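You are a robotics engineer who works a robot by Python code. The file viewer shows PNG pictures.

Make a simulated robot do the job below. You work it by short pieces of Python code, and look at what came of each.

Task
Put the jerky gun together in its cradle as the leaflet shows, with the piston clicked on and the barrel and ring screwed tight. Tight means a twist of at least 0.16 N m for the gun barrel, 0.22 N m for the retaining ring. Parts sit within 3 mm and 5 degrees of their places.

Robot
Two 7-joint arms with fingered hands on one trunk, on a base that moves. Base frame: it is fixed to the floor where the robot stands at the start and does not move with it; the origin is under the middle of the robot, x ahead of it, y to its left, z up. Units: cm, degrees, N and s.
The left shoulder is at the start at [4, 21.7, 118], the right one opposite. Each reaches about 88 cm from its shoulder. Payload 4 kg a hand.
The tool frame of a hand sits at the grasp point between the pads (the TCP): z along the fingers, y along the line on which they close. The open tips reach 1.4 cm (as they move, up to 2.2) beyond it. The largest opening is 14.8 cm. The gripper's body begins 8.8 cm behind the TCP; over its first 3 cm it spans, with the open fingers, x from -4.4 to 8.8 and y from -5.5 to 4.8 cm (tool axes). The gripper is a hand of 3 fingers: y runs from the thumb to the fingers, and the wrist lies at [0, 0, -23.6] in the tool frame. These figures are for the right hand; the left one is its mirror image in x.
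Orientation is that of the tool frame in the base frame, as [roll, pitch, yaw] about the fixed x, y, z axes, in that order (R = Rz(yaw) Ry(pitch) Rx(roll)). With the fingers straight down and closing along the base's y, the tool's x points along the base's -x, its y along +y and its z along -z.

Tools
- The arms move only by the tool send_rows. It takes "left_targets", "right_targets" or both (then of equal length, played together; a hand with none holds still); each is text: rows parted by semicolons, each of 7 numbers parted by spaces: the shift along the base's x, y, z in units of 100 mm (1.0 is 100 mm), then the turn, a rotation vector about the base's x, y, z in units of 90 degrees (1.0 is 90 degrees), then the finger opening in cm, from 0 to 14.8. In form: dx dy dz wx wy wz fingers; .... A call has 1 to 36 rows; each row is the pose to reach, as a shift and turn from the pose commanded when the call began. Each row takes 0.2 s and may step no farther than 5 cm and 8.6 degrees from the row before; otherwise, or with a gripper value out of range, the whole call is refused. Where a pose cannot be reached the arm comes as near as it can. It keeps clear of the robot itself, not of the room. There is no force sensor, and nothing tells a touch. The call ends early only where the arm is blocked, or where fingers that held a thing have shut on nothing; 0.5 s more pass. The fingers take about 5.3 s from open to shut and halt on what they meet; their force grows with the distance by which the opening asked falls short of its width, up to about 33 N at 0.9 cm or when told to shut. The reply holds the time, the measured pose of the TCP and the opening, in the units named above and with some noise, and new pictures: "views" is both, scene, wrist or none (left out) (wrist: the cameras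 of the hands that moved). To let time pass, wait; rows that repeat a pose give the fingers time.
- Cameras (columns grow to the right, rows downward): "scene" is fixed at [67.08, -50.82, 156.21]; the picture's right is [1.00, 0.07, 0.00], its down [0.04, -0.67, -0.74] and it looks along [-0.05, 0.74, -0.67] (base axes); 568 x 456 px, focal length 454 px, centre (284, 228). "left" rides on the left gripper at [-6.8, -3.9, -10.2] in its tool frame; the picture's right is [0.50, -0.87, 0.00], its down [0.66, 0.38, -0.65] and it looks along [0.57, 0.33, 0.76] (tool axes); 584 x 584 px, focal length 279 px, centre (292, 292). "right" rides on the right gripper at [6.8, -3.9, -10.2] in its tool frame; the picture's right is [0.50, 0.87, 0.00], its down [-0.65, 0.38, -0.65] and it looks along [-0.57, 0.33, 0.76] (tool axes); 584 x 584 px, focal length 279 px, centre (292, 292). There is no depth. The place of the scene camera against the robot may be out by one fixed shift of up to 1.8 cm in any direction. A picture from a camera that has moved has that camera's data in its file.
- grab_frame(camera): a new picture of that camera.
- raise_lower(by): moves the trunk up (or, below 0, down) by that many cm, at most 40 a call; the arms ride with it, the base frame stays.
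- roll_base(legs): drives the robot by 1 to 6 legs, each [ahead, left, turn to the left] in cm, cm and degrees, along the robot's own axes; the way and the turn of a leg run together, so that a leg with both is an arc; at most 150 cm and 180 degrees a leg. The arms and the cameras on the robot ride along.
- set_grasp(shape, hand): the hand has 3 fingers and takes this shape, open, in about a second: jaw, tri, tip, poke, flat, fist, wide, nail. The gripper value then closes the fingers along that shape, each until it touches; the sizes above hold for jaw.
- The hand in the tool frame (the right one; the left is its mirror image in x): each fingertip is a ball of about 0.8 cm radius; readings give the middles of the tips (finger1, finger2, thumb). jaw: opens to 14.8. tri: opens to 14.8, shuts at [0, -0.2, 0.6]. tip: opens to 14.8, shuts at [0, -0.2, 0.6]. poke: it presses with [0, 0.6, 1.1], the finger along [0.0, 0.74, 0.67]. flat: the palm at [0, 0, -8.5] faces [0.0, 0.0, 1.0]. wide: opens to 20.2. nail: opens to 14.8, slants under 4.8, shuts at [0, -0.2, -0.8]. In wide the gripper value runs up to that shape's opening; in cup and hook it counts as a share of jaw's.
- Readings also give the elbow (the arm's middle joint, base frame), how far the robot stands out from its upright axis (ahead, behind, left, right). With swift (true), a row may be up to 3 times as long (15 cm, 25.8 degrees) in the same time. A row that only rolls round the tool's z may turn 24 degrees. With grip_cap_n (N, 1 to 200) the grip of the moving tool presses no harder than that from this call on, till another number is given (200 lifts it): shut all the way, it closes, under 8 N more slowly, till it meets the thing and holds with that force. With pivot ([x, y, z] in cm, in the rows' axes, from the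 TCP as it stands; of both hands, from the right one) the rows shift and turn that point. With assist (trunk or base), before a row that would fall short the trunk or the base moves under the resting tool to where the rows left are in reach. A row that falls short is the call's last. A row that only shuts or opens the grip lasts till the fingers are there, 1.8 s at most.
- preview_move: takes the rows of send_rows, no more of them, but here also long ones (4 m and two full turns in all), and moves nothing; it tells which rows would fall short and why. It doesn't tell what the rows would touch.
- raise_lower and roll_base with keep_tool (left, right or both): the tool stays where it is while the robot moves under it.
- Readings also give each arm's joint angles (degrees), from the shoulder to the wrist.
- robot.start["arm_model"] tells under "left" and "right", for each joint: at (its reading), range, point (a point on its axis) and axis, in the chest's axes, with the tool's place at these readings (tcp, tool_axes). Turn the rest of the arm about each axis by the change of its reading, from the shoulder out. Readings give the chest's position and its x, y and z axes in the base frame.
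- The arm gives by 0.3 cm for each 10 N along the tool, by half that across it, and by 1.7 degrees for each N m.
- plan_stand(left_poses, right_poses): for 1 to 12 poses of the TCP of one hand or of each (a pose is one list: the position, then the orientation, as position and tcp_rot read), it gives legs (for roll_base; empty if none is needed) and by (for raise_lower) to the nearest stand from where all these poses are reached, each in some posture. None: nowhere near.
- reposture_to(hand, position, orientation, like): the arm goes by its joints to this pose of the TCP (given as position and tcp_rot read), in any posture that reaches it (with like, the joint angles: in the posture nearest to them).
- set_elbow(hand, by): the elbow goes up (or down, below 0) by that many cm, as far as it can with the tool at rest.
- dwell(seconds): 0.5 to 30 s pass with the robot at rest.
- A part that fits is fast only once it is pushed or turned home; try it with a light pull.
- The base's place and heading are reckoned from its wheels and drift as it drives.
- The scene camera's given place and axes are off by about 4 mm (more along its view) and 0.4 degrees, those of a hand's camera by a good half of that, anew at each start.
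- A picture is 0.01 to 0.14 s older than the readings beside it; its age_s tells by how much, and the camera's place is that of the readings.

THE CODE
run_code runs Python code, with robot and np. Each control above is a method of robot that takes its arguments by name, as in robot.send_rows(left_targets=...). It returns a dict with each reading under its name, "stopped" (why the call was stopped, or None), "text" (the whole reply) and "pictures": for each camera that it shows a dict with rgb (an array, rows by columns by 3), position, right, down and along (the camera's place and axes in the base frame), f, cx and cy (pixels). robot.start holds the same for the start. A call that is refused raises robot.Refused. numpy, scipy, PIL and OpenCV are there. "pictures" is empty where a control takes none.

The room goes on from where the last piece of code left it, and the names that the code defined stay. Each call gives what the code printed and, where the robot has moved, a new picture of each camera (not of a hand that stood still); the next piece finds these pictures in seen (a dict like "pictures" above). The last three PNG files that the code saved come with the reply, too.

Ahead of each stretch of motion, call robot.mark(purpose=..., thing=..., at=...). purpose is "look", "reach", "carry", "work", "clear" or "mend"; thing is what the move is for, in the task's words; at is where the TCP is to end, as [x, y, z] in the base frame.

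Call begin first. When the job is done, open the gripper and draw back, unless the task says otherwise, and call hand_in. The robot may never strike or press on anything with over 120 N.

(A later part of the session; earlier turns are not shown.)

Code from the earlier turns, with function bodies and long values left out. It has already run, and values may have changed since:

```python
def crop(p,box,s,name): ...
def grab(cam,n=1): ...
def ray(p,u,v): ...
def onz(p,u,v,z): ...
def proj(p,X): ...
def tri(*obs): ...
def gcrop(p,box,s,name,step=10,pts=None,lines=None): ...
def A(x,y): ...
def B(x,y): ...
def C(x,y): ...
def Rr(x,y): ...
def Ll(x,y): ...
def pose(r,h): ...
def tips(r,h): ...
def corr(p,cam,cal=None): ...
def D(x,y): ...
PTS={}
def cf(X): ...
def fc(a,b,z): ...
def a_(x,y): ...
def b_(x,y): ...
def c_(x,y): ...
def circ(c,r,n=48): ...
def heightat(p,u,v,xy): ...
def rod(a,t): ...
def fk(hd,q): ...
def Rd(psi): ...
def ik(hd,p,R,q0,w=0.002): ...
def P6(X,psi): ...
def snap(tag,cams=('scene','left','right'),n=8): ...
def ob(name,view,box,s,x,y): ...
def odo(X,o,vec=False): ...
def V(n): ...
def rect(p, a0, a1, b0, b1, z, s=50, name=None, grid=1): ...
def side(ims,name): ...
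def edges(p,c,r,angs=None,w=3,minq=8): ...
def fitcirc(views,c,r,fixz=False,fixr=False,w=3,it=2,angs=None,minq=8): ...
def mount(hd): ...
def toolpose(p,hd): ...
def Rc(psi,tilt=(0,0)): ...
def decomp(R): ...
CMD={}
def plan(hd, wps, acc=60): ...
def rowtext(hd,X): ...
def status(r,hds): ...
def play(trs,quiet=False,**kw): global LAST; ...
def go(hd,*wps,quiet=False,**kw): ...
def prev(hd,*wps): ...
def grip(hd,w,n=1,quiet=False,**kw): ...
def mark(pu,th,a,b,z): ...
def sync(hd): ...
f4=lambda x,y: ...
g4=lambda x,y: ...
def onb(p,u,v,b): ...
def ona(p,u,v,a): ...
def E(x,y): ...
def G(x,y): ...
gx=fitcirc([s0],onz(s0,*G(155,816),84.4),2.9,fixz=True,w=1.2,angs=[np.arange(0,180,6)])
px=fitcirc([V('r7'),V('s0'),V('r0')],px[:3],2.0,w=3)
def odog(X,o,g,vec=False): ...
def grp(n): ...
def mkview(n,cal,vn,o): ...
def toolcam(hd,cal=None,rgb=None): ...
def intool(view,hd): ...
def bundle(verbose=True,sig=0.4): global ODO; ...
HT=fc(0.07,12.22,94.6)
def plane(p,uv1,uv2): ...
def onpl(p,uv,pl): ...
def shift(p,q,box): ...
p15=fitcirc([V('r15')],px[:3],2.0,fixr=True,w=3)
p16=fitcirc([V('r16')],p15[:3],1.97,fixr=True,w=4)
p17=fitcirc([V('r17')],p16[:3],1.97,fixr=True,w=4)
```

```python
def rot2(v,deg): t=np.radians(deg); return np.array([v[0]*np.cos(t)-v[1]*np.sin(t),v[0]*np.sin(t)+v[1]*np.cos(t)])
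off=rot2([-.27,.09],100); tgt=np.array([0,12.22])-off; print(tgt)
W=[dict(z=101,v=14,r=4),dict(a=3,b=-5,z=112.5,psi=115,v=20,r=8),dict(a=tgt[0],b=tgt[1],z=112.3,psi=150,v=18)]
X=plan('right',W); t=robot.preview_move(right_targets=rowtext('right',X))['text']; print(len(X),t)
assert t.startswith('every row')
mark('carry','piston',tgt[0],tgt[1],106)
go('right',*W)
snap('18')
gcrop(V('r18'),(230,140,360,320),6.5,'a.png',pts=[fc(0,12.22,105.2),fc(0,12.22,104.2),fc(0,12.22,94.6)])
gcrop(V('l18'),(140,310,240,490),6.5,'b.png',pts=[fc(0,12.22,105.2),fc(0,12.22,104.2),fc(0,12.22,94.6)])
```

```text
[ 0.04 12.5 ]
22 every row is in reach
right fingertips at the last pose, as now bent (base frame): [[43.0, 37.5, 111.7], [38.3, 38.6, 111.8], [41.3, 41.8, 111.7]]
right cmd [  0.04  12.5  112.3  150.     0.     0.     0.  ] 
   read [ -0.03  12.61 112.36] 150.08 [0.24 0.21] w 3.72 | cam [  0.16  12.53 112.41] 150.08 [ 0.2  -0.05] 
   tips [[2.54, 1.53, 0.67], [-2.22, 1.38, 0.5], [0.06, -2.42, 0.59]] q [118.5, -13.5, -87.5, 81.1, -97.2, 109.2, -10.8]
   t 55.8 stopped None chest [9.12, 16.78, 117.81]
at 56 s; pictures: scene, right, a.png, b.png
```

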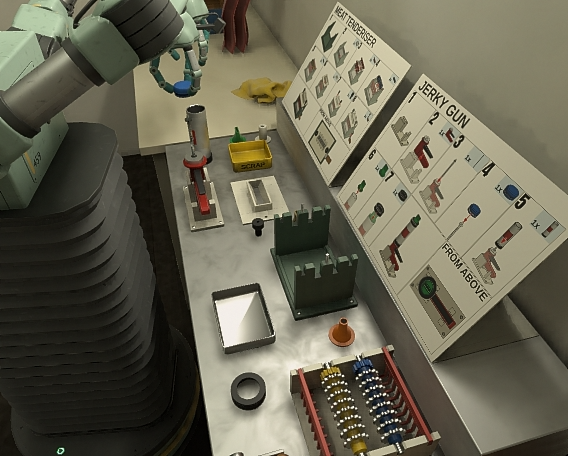

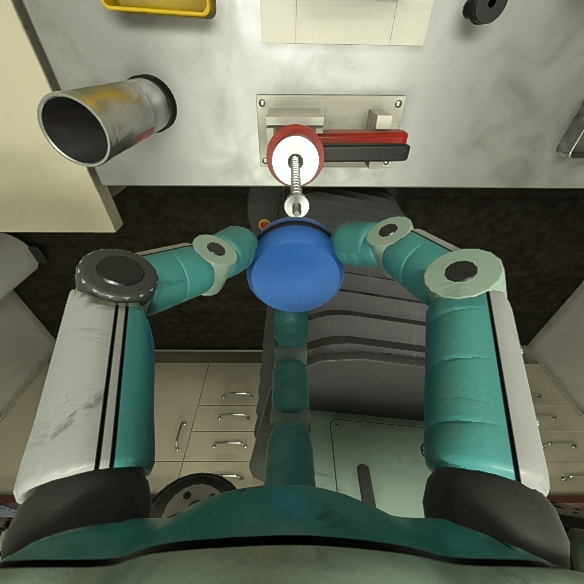

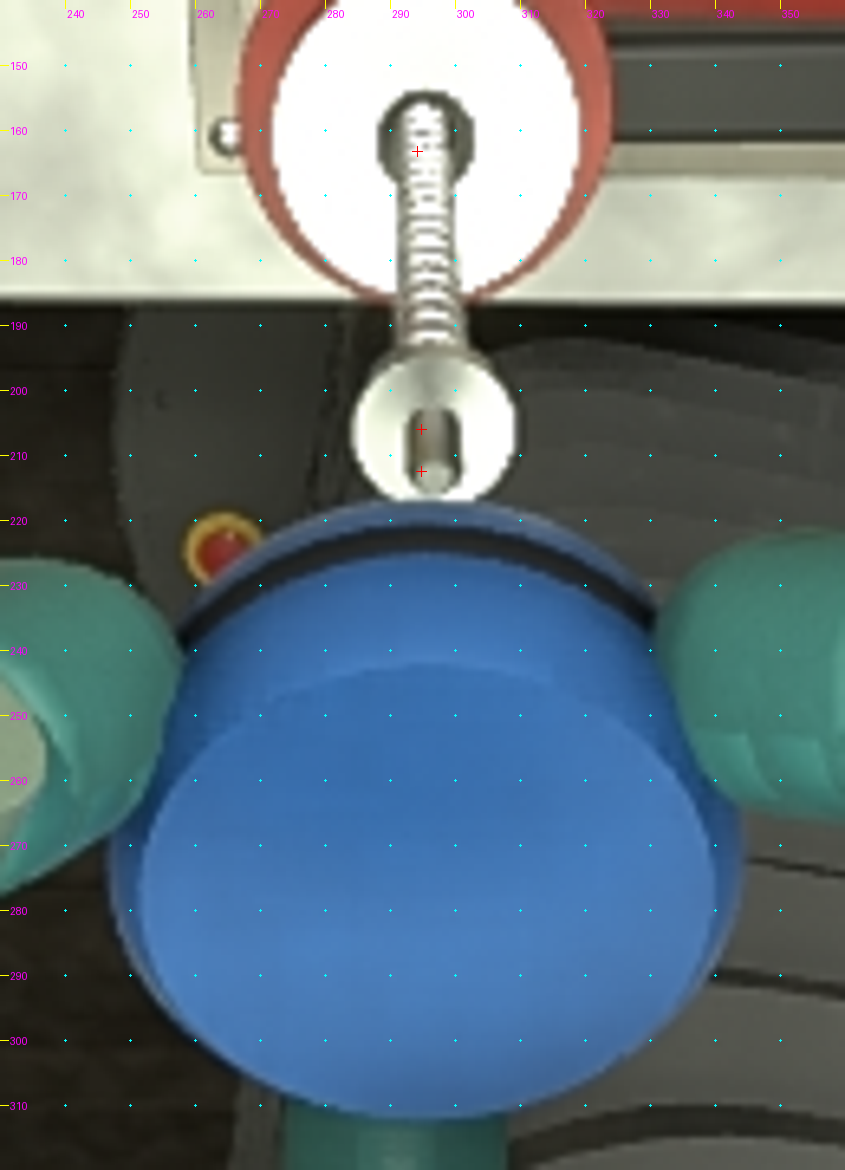

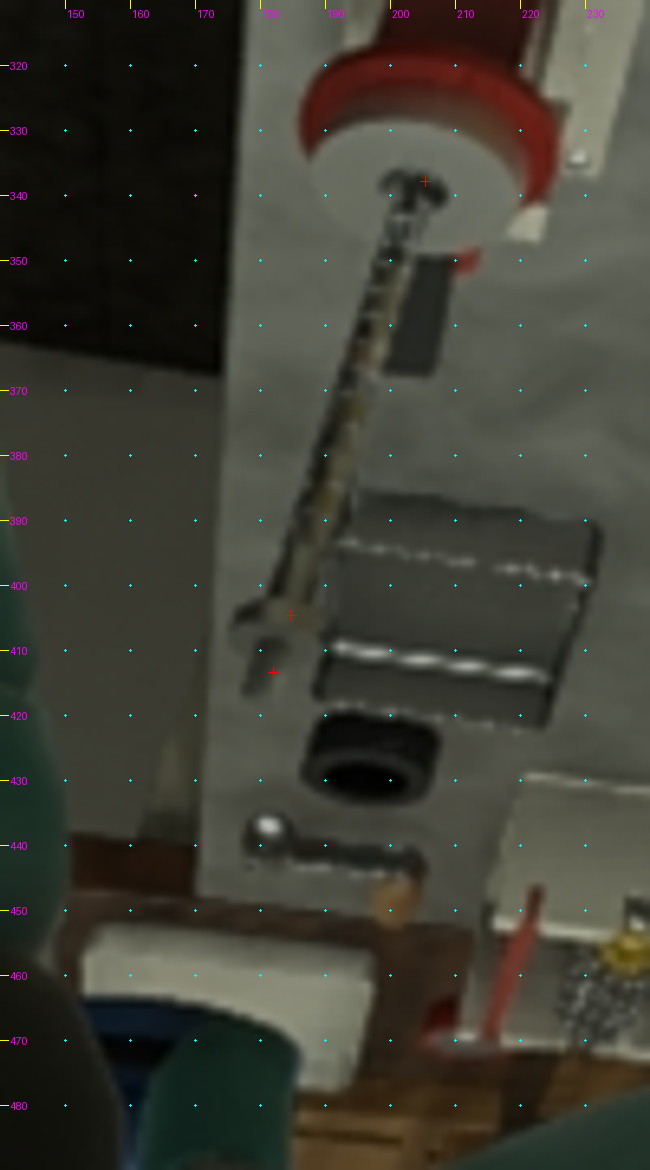

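```python
r_,l,s=V('r18'),V('l18'),V('s18')
X,e=tri((r_,230+437/6.5,140+476/6.5),(l,140+254/6.5,310+692/6.5)); print('pin',cf(X),e)
for z in(105.2,105.35,105.5): print(cf(onz(r_,230+437/6.5,140+476/6.5,z)))
fitcirc([V('l8')],PTS['rod collar'],.8,fixz=True,w=1.5)
fitcirc([r_],fc(0,12.1,104.25),.8,fixz=True,w=1.5)
fitcirc([r_],HT,2.2,fixz=True,w=2.5)
pj=fitcirc([V('r15'),V('r16')],p16[:3],1.96,w=1,it=1)
for rr in (1.95,1.97): p18=fitcirc([r_],fc(0.1,12.22,112.45),rr,fixr=True,w=3,minq=5)
gcrop(s,(160,65,210,135),16,'a.png',lines=[circ(p18[:3],1.97),circ(p18[:3]-[0,0,1.7],2.15),circ(fc(0,12.1,104.25),.8)])
```

```text
pin [ -0.1   12.05 105.42] [0.14 0.14]
[ -0.05  12.07 105.2 ]
[  0.02  12.07 105.35]
[  0.09  12.07 105.5 ]
circle [ 54.33  67.64 104.     0.82] cf [ 21.97  34.77 104.  ] n [53] med 0.05
circle [ 41.04  38.98 104.25   0.84] cf [ -0.02  12.08 104.25] n [56] med 0.1
circle [41.14 39.03 94.6   2.2 ] cf [ 0.09 12.1  94.6 ] n [60] med 0.08
circle [69.33 -4.07 83.84  1.97] cf [ 12.52 -37.88  83.84] n [45, 53] med 0.18
circle [ 41.2   39.19 112.59   1.95] cf [  0.21  12.23 112.59] n [57] med 0.16
circle [ 41.13  39.16 112.49   1.97] cf [  0.13  12.23 112.49] n [57] med 0.16
at 56 s; pictures: a.png
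```

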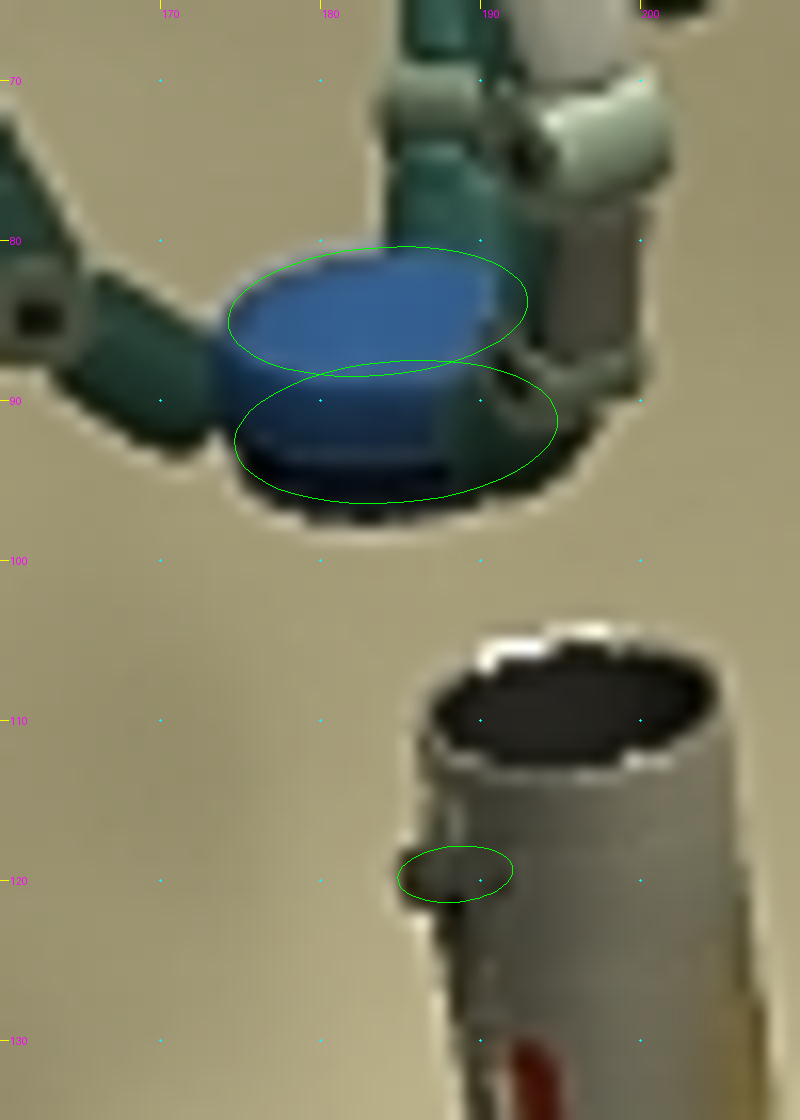

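```python
go('right',dict(da=-.08,db=-.15,z=108,v=7),dict(z=106.25,v=2))
snap('19')
def pshow(n):
    p=fitcirc([V('r'+n)],fc(0.0,12.1,CMD['right'][2]+.2),1.97,fixr=True,w=5,minq=5)
    side([crop(V('s'+n),(160,85,220,170),9,'a.png'),crop(V('l'+n),(140,370,230,470),7.6,'a.png')],'a.png')
    side([crop(V(k),(200,190,390,340),3.6,'b.png') for k in('r18','r'+n)],'b.png'); return p
p19=pshow('19')
```

```text
right cmd [ -0.04  12.35 106.25 150.     0.     0.     0.  ] 
   read [ -0.02  12.49 106.46] 149.98 [ 0.22 -0.01] w 3.72 | cam [  0.13  12.63 106.42] 149.97 [ 0.22 -0.09] 
   tips [[2.48, 1.53, 0.59], [-2.22, 1.38, 0.5], [0.06, -2.42, 0.59]] q [112.2, -13.4, -90.5, 86.5, -100.5, 103.3, -4.2]
   t 58.0 stopped None chest [9.1, 16.78, 117.81]
circle [ 41.04  39.24 106.51   1.97] cf [  0.07  12.33 106.51] n [59] med 0.19
at 58 s; pictures: scene, right, a.png, b.png
```

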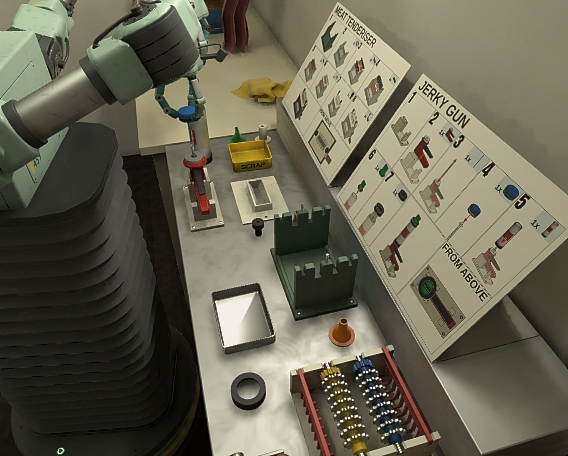

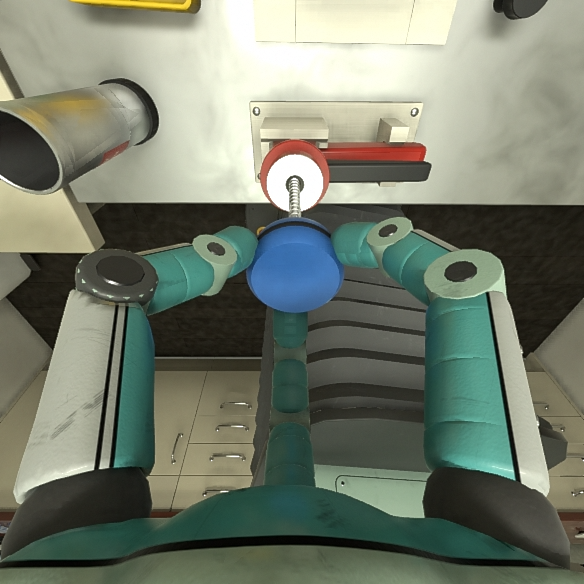

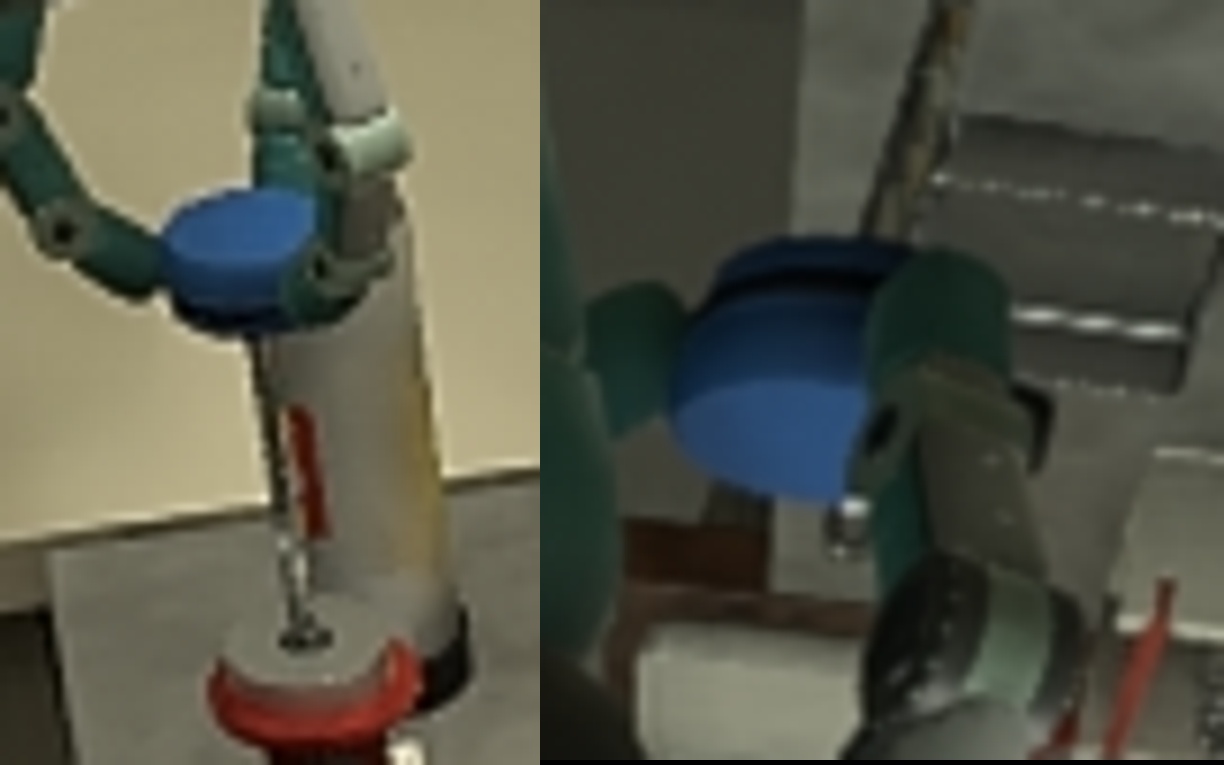

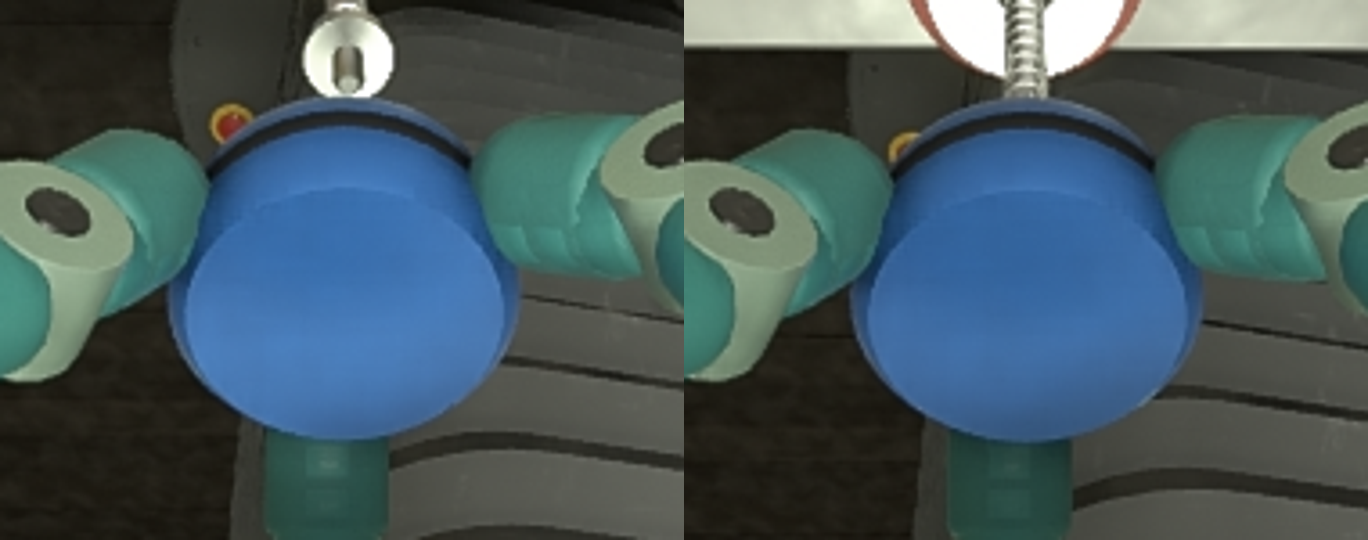

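```python
fitcirc([V('r19')],HT,2.2,fixz=True,w=2.5)
mark('work','piston',-.04,12.35,105.3)
go('right',dict(z=105.3,v=1.5))
snap('20'); p20=pshow('20'); fitcirc([V('r20')],HT,2.2,fixz=True,w=2.5)
```

```text
circle [41.07 39.2  94.6   2.18] cf [ 0.09 12.29 94.6 ] n [57] med 0.09
right cmd [ -0.04  12.35 105.3  150.     0.     0.     0.  ] 
   read [ -0.08  12.57 106.18] 149.98 [ 0.35 -0.2 ] w 3.77 | cam [  0.11  12.65 106.05] 149.96 [ 0.4  -0.27] 
   tips [[2.48, 1.53, 0.59], [-2.22, 1.38, 0.5], [0.0, -2.39, 0.58]] q [111.9, -13.6, -90.7, 86.4, -100.8, 102.8, -3.8]
   t 59.3 stopped None chest [8.83, 16.7, 117.9]
circle [ 41.2   39.1  105.96   1.97] cf [  0.18  12.15 105.96] n [20] med 0.73
circle [41.09 39.19 94.6   2.17] cf [ 0.1  12.27 94.6 ] n [59] med 0.14
at 59 s; pictures: scene, a.png, b.png
```

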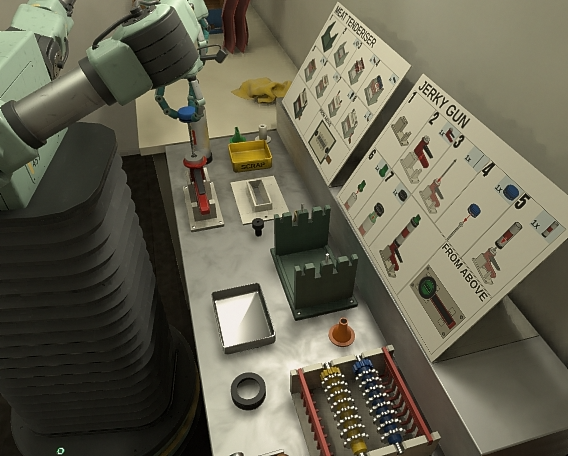

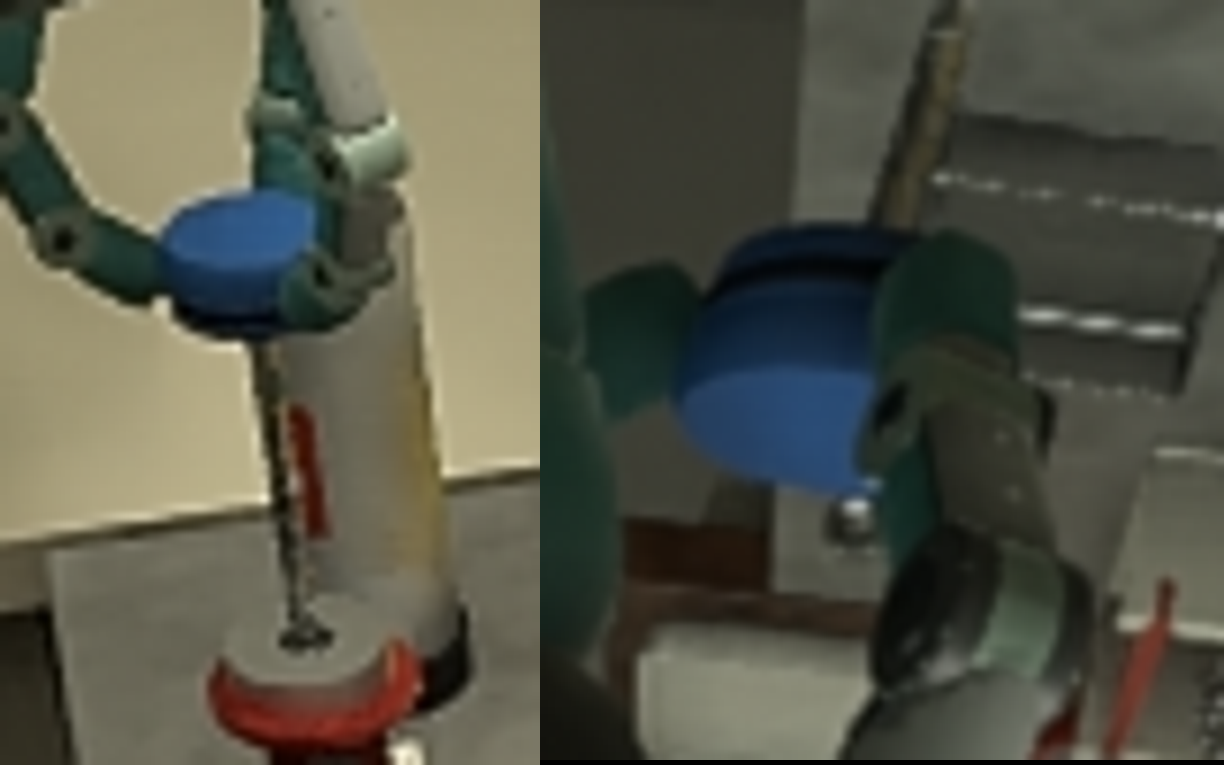

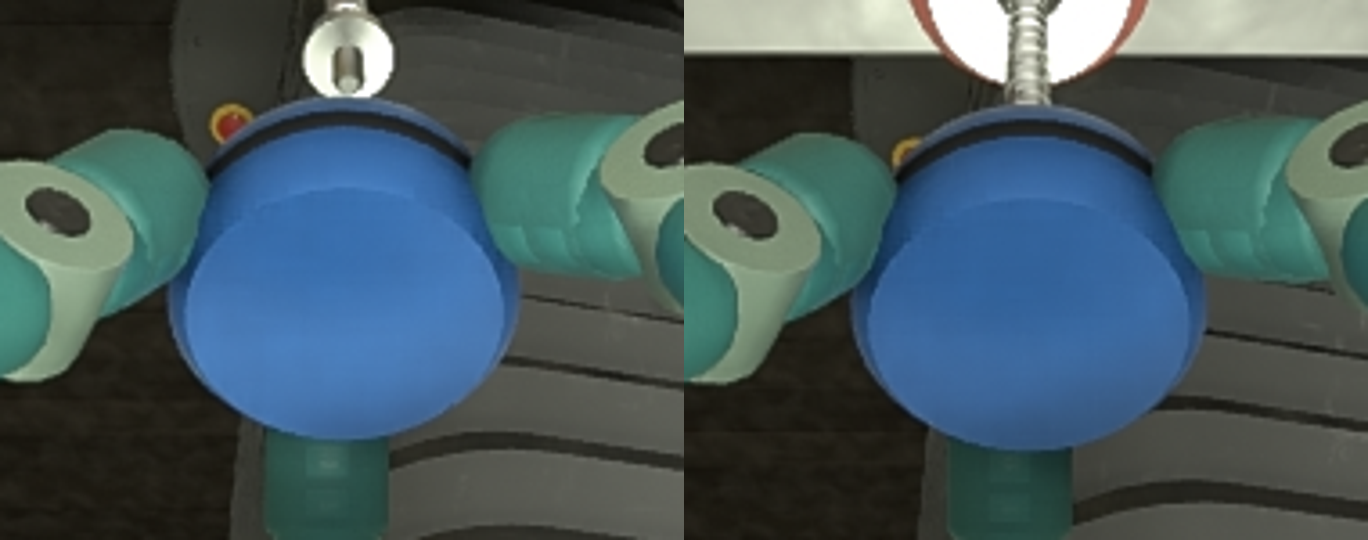

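```python
l=V('l20'); l18=V('l18')
def boost(p,g=2.2):
    q=dict(p); q['rgb']=np.clip(p['rgb'].astype(float)*g,0,255).astype(np.uint8); return q
q=dict(l); q['rgb']=l18['rgb']
pt=fitcirc([V('r20')],fc(0.07,12.33,106.3),1.97,fixr=True,w=3,minq=5)
print(onb(l,179.1,416.5,12.15),onb(l,182.3,405.7,12.15),onb(l,175,427,12.25))
gcrop(boost(q),(150,385,205,445),16,'a.png',step=5)
gcrop(boost(l),(150,385,205,445),16,'b.png',step=5)
print(l['position']-l18['position'],shift(l18,l,(185,315,225,350)))
```

```text
circle [ 41.02  39.24 106.31   1.97] cf [  0.05  12.34 106.31] n [56] med 0.18
[ -0.27  12.15 105.41] [ -0.29  12.15 104.19] [ -0.34  12.25 106.58]
[-0.13  0.13  0.03] (1, 0, 0.96)
at 59 s; pictures: a.png, b.png
```

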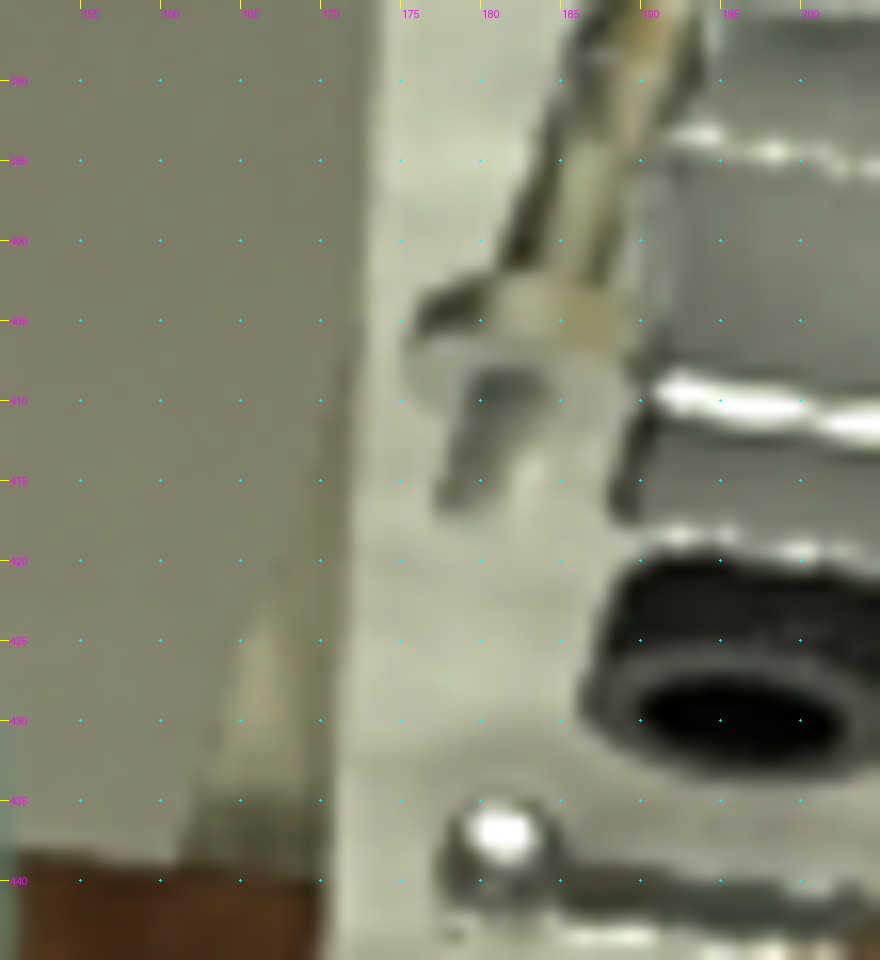

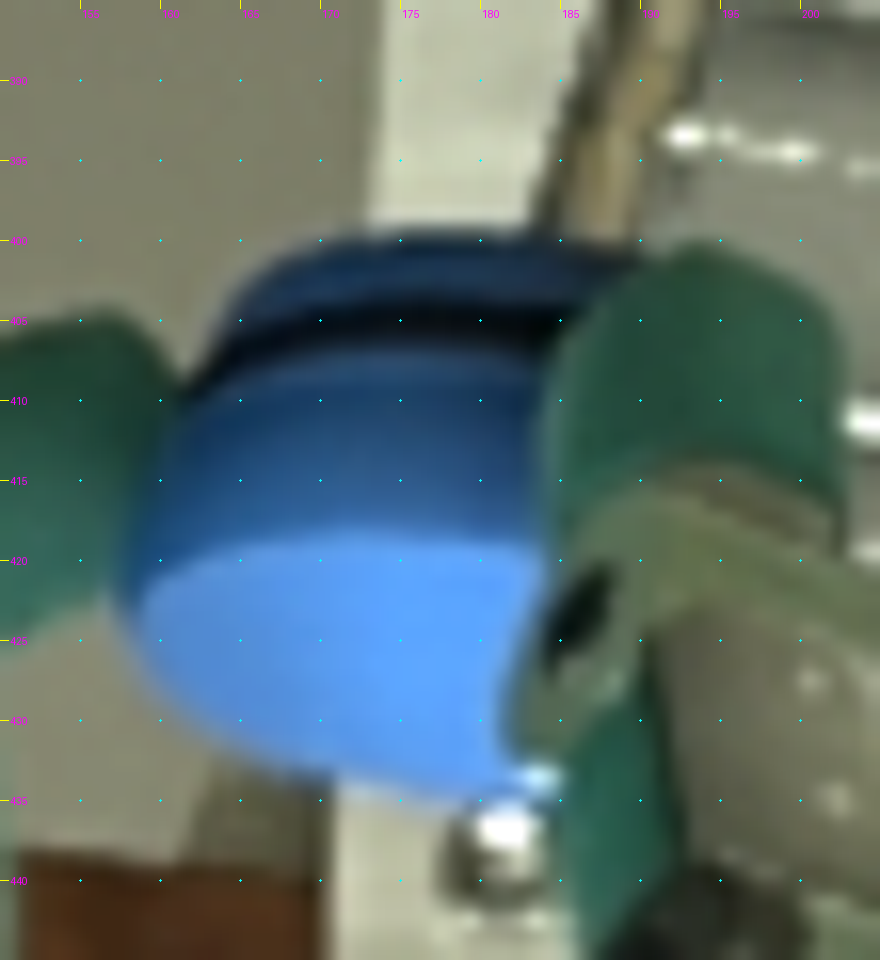

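```python
mark('work','piston',-.04,12.35,107.25)
go('right',dict(z=107.25,v=3))
snap('21')
side([crop(boost(V(n)),(140,300,240,460),5,'a.png') for n in('l20','l21')],'a.png')
side([crop(V(n),(240,130,350,320),5,'b.png') for n in('r20','r21')],'b.png')
```

```text
right cmd [ -0.04  12.35 107.25 150.     0.     0.     0.  ] 
   read [ -0.12  12.39 107.35] 150.08 [-0.04  0.14] w 3.82 | cam [ -0.07  12.63 107.23] 149.98 [-0.03  0.07] 
   tips [[2.5, 1.5, 0.66], [-2.27, 1.37, 0.42], [0.0, -2.39, 0.58]] q [113.3, -13.4, -90.1, 85.9, -99.7, 104.1, -5.0]
   t 61.2 stopped None chest [9.2, 16.69, 117.84]
at 61 s; pictures: scene, right, a.png, b.png
```

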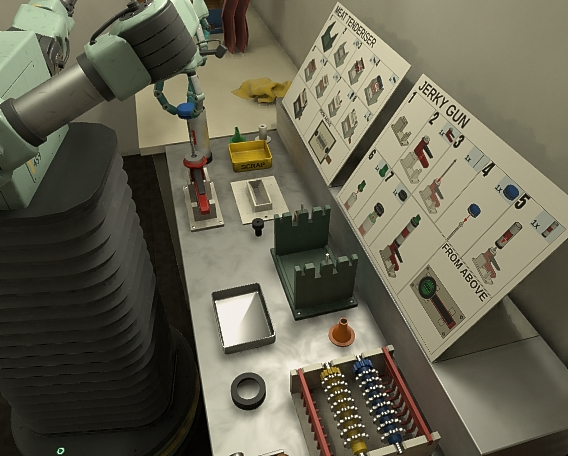

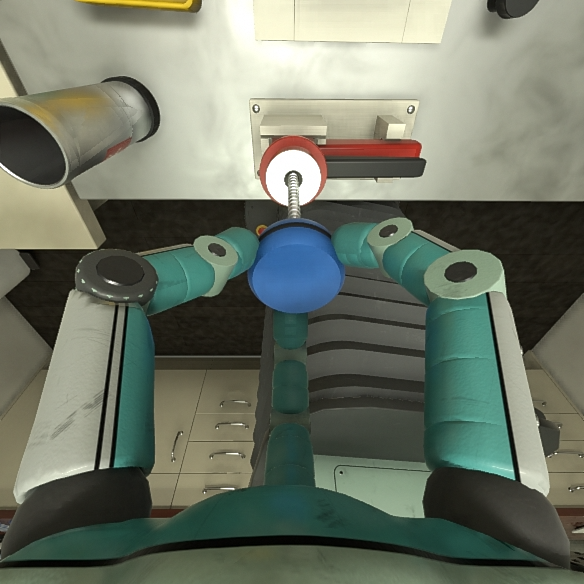

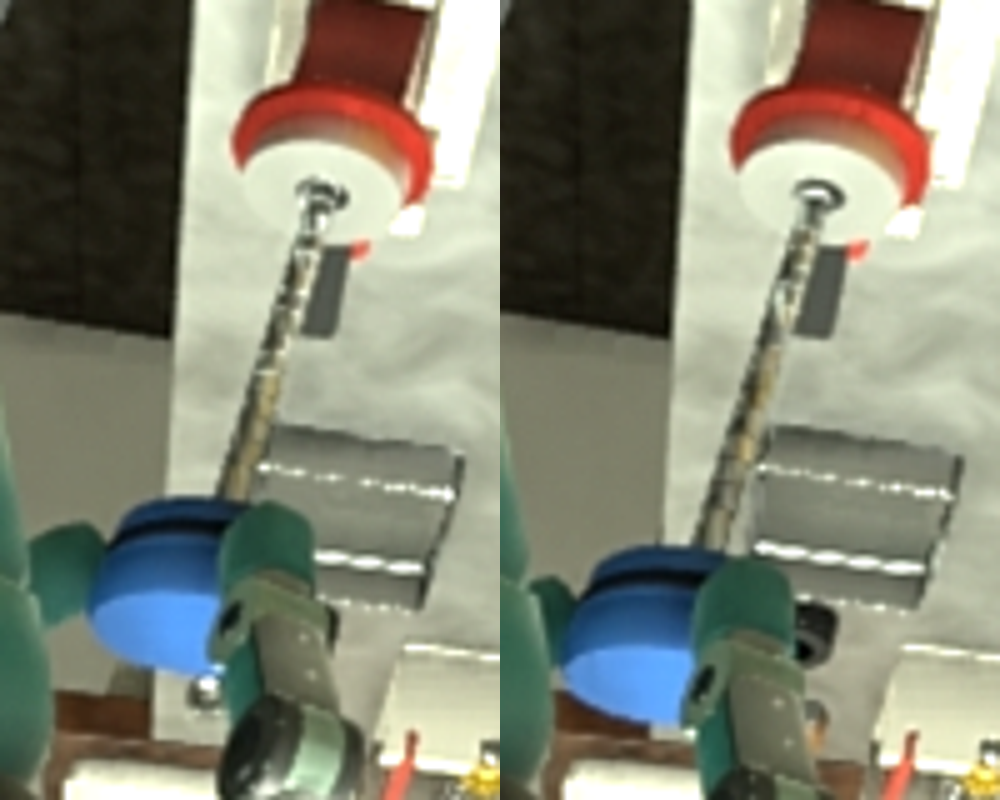

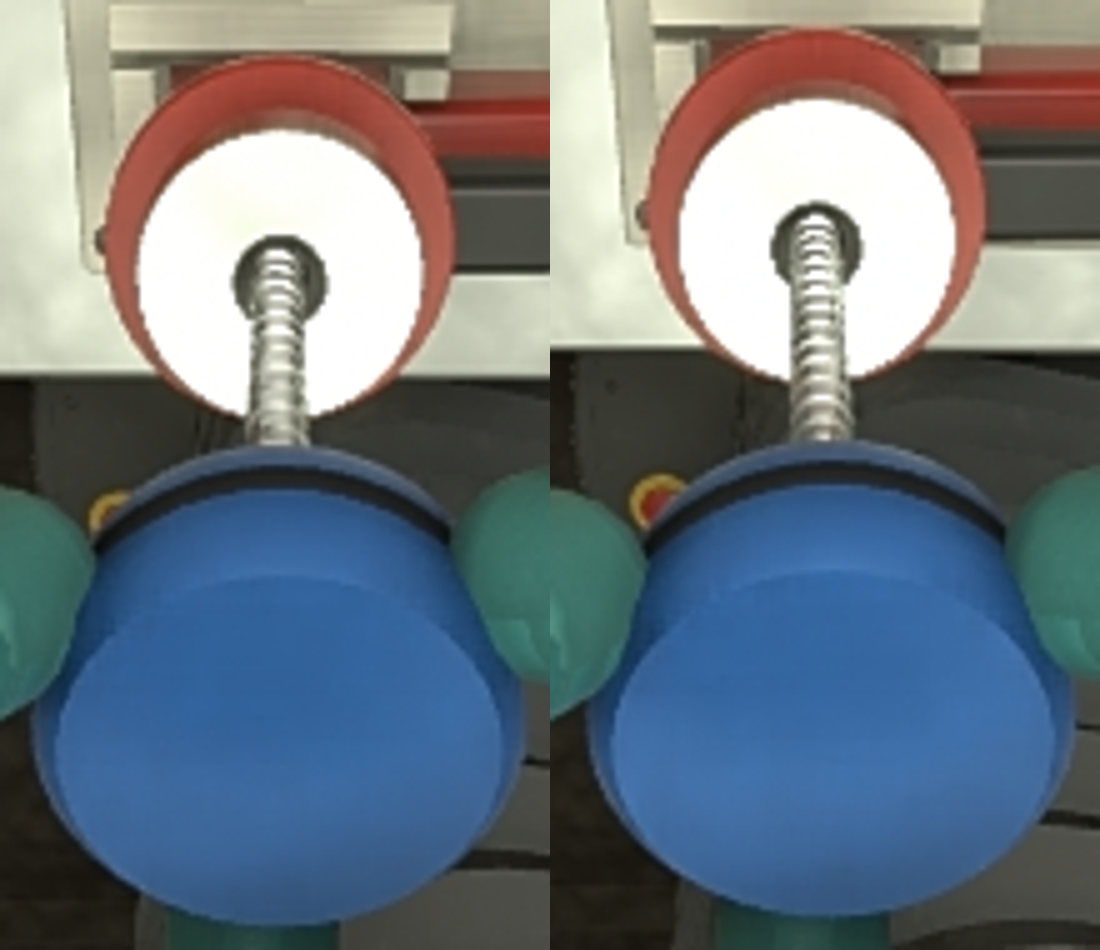

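```python
mark('work','piston',-.04,12.35,105.8)
go('right',dict(z=105.8,v=3))
mark('clear','piston',.6,-43.9,92)
grip('right',6.2,quiet=True)
snap('22',('right','left'),4); fitcirc([V('r22')],fc(0.05,12.3,106.3),1.97,fixr=True,w=4,minq=5)
go('right',dict(z=111,w=6.8,psi=155,v=12,r=1.5),dict(a=2,b=-5,z=111,psi=178,w=7.2,v=22,r=8),dict(a=.6,b=-43.9,z=92,psi=220,w=7.6,v=22))
snap('23')
side([crop(boost(V(n)),(140,300,240,460),5,'a.png') for n in('l20','l23')],'a.png')
g23=fitcirc([V('r23')],gx[:3],2.88,fixz=True,w=4)
gcrop(V('r23'),(230,140,350,260),8,'b.png',lines=[circ(g23[:3],2.88),circ([*g23[:2],82.1],2.88)])
b23=fitcirc([V('l23'),V('r18'),V('l0')],fc(3.0,29.2,97.8),2.24,w=1.5)
```

```text
right cmd [ -0.04  12.35 105.8  150.     0.     0.     0.  ] 
   read [ -0.25  12.3  106.29] 149.98 [0.19 0.12] w 3.78 | cam [ -0.01  12.46 106.14] 150.01 [ 0.04 -0.01] 
   tips [[2.47, 1.56, 0.56], [-2.24, 1.44, 0.46], [-0.03, -2.33, 0.51]] q [111.2, -13.3, -89.9, 86.9, -102.0, 104.3, -4.1]
   t 62.4 stopped None chest [9.1, 16.75, 117.99]
circle [ 41.26  39.17 106.62   1.97] cf [  0.25  12.19 106.62] n [34] med 0.47
right cmd [  0.6 -43.9  92.  220.    0.    0.    7.6] 
   read [  0.66 -43.73  92.09] -139.82 [-0.4   0.32] w 7.51 | cam [  0.83 -43.62  92.14] -139.95 [-0.21  0.19] 
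   tips [[3.86, 2.2, 0.61], [-3.87, 2.26, 0.66], [-0.07, -4.55, 0.67]] q [107.0, 60.9, -118.1, 104.1, -111.9, 90.1, -126.9]
   t 68.5 stopped None chest [9.2, 16.46, 118.06]
circle [ 60.14 -13.44  84.4    2.87] cf [  0.76 -43.7   84.4 ] n [57] med 0.17
circle [38.15 56.16 97.87  2.27] cf [ 2.91 29.26 97.87] n [55, 34, 53] med 0.3
at 68 s; pictures: scene, right, a.png, b.png
```

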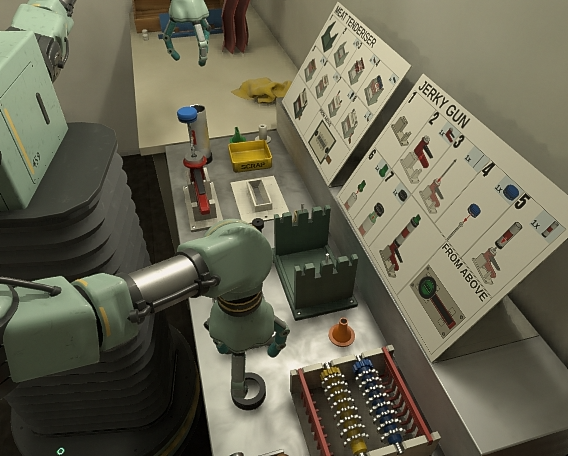

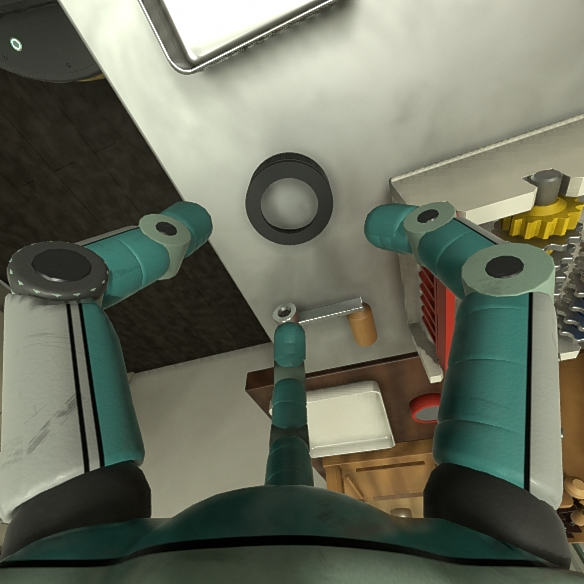

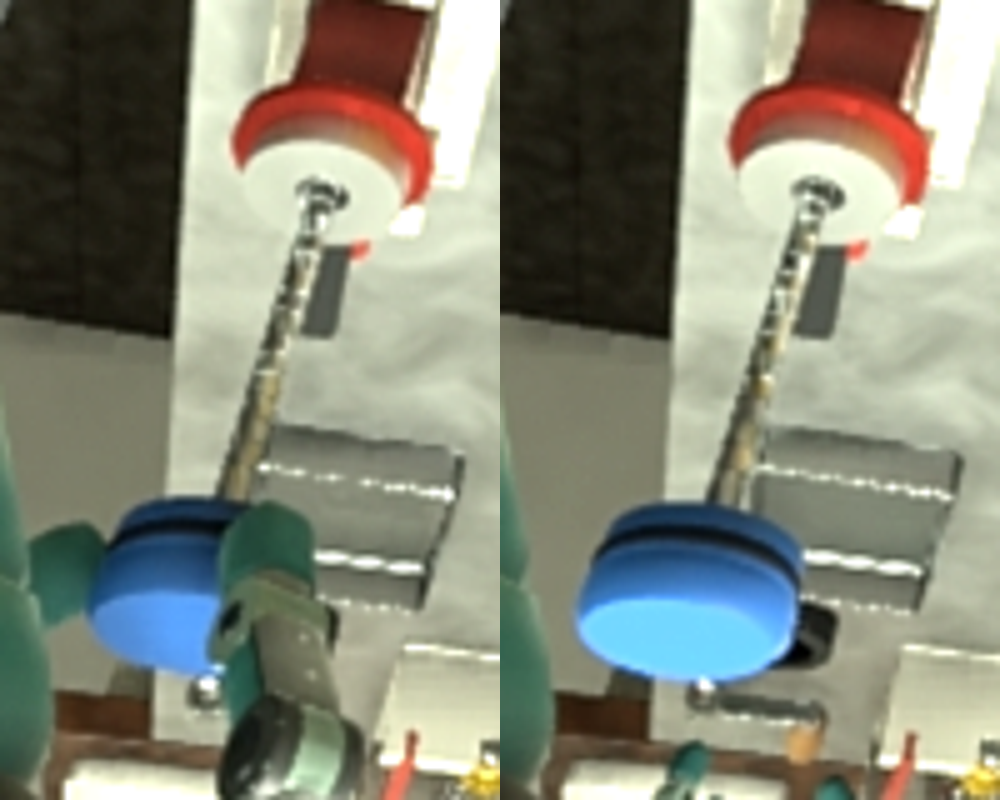

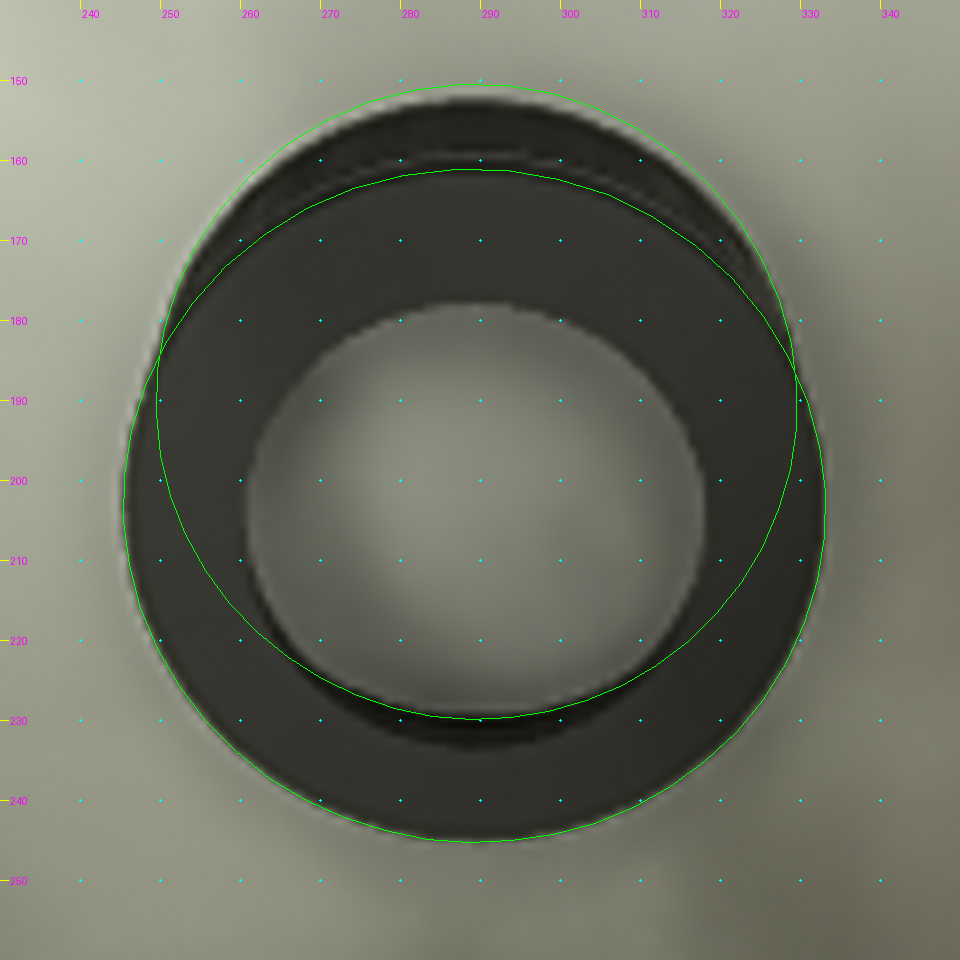

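```python
mark('reach','gun barrel',2.93,29.26,94.6)
go('left',dict(a=2.95,b=29.5,z=101.5,psi=160,w=7.4,v=12,r=1.5),dict(z=94.4,w=6.6,v=8))
snap('24',('left',),4); b24=fitcirc([V('l24')],b23[:3],2.25,fixz=True,w=4)
gcrop(V('l24'),(160,150,420,400),4,'b.png',step=20,lines=[circ(b24[:3],2.25),circ([*b24[:2],82.2],2.65)])
```

```text
left cmd [  2.95  29.5   94.4  160.     0.     0.     6.6 ] 
   read [ 2.86 29.25 94.53] 159.88 [0.07 0.19] w 6.63 | cam [ 2.82 29.27 94.45] 159.94 [0.22 0.17] 
   tips [[-3.6, 2.1, 0.57], [3.59, 2.08, 0.67], [0.02, -4.1, 0.6]] q [-47.5, 111.5, 38.5, 130.7, -111.1, 86.1, 110.7]
   t 71.2 stopped None chest [9.22, 16.43, 118.06]
circle [38.28 55.97 97.87  2.32] cf [ 2.97 29.04 97.87] n [46] med 0.11
at 71 s; pictures: scene, left, b.png
```

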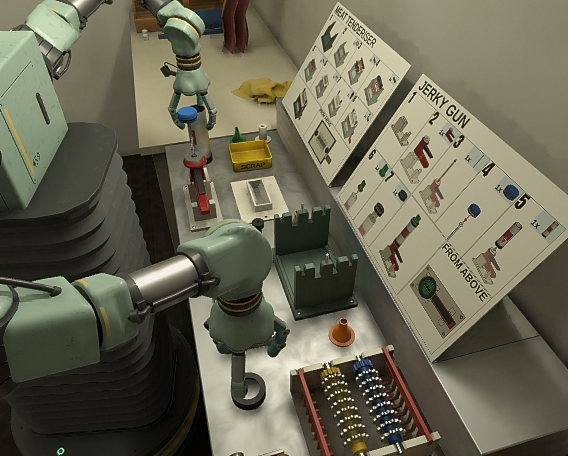

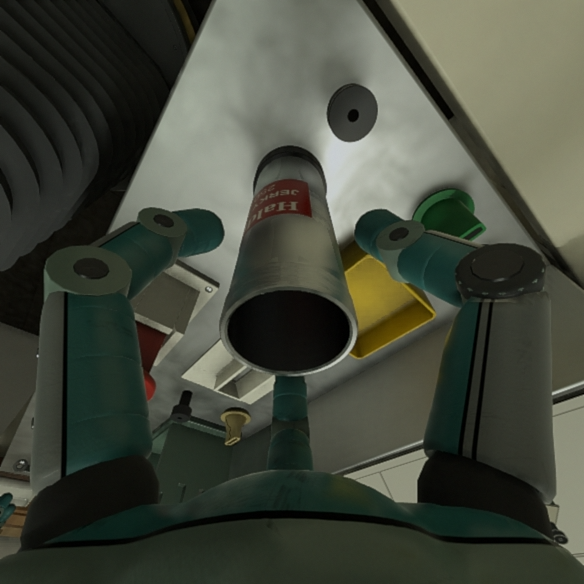

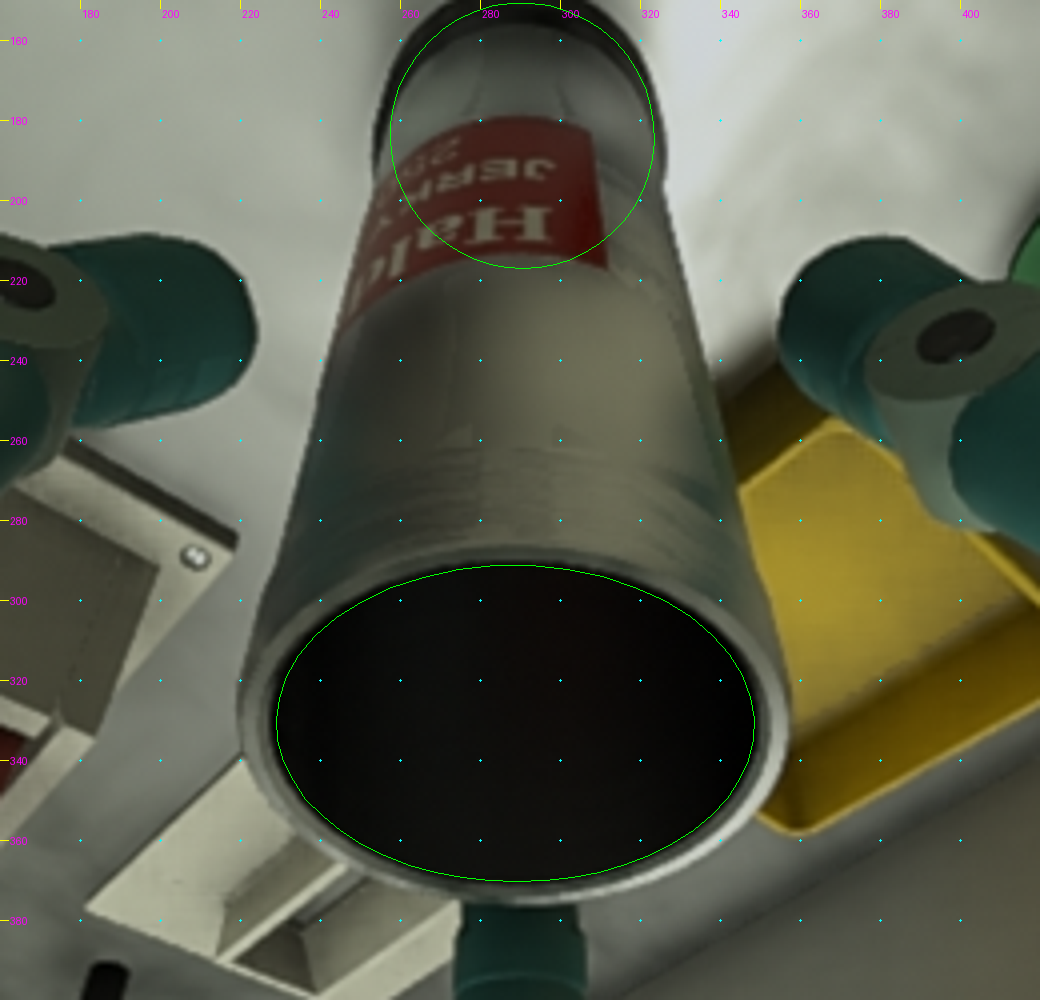

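```python
b24=fitcirc([V('l24')],b24[:3]+[0,0,.2],2.26,fixr=True,w=2)
c24=fitcirc([V('l24')],np.array([*b24[:2],82.2]),2.75,fixz=True,w=3,angs=[np.arange(60,201,4)])
W=[dict(z=120.4,psi=180,v=14,r=4),dict(a=0.8,b=17.6,z=120.4,psi=189,v=12)]
X=plan('left',W+[dict(a=0,b=12.3),dict(z=106)]); t=robot.preview_move(left_targets=rowtext('left',X))['text']; print(t); assert t.startswith('every')
grip('left',0,grip_cap_n=20)
mark('carry','gun barrel',0,12.3,106.8)
go('left',*W)
snap('25',('left','scene'))
gcrop(V('l25'),(160,120,420,400),4,'b.png',step=20)
gcrop(V('s25'),(150,20,240,180),7,'a.png')
```

```text
circle [38.15 56.04 98.14  2.26] cf [ 2.87 29.15 98.14] n [28] med 0.34
circle [38.05 56.04 82.2   2.77] cf [ 2.78 29.18 82.2 ] n [36] med 0.04
every row is in reach
left fingertips at the last pose, as now bent (base frame): [[38.8, 35.4, 105.6], [45.1, 38.7, 105.6], [39.1, 42.6, 105.6]]
left cmd [  2.95  29.5   94.4  160.     0.     0.     0.  ] 
   read [ 2.86 29.26 94.48] 159.88 [0.07 0.19] w 4.47 | cam [ 2.83 29.29 94.4 ] 159.94 [0.22 0.19] 
   tips [[-2.57, 1.47, 0.61], [2.57, 1.58, 0.51], [0.04, -2.86, 0.53]] q [-47.6, 111.5, 38.5, 130.7, -111.2, 86.0, 110.8]
   t 72.7 stopped None chest [9.23, 16.45, 118.05]
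left cmd [  0.8  17.6 120.4 189.    0.    0.    0. ] 
   read [  0.76  17.19 120.58] -171.22 [-0.11  0.08] w 4.47 | cam [  0.66  17.36 120.47] -171.23 [-0.14  0.25] 
   tips [[-2.57, 1.47, 0.61], [2.57, 1.58, 0.45], [0.03, -2.74, 0.47]] q [-27.0, 135.5, 59.0, 114.8, -80.7, 109.7, 132.3]
   t 76.7 stopped None chest [9.32, 16.38, 117.9]
at 77 s; pictures: scene, left, b.png, a.png
```

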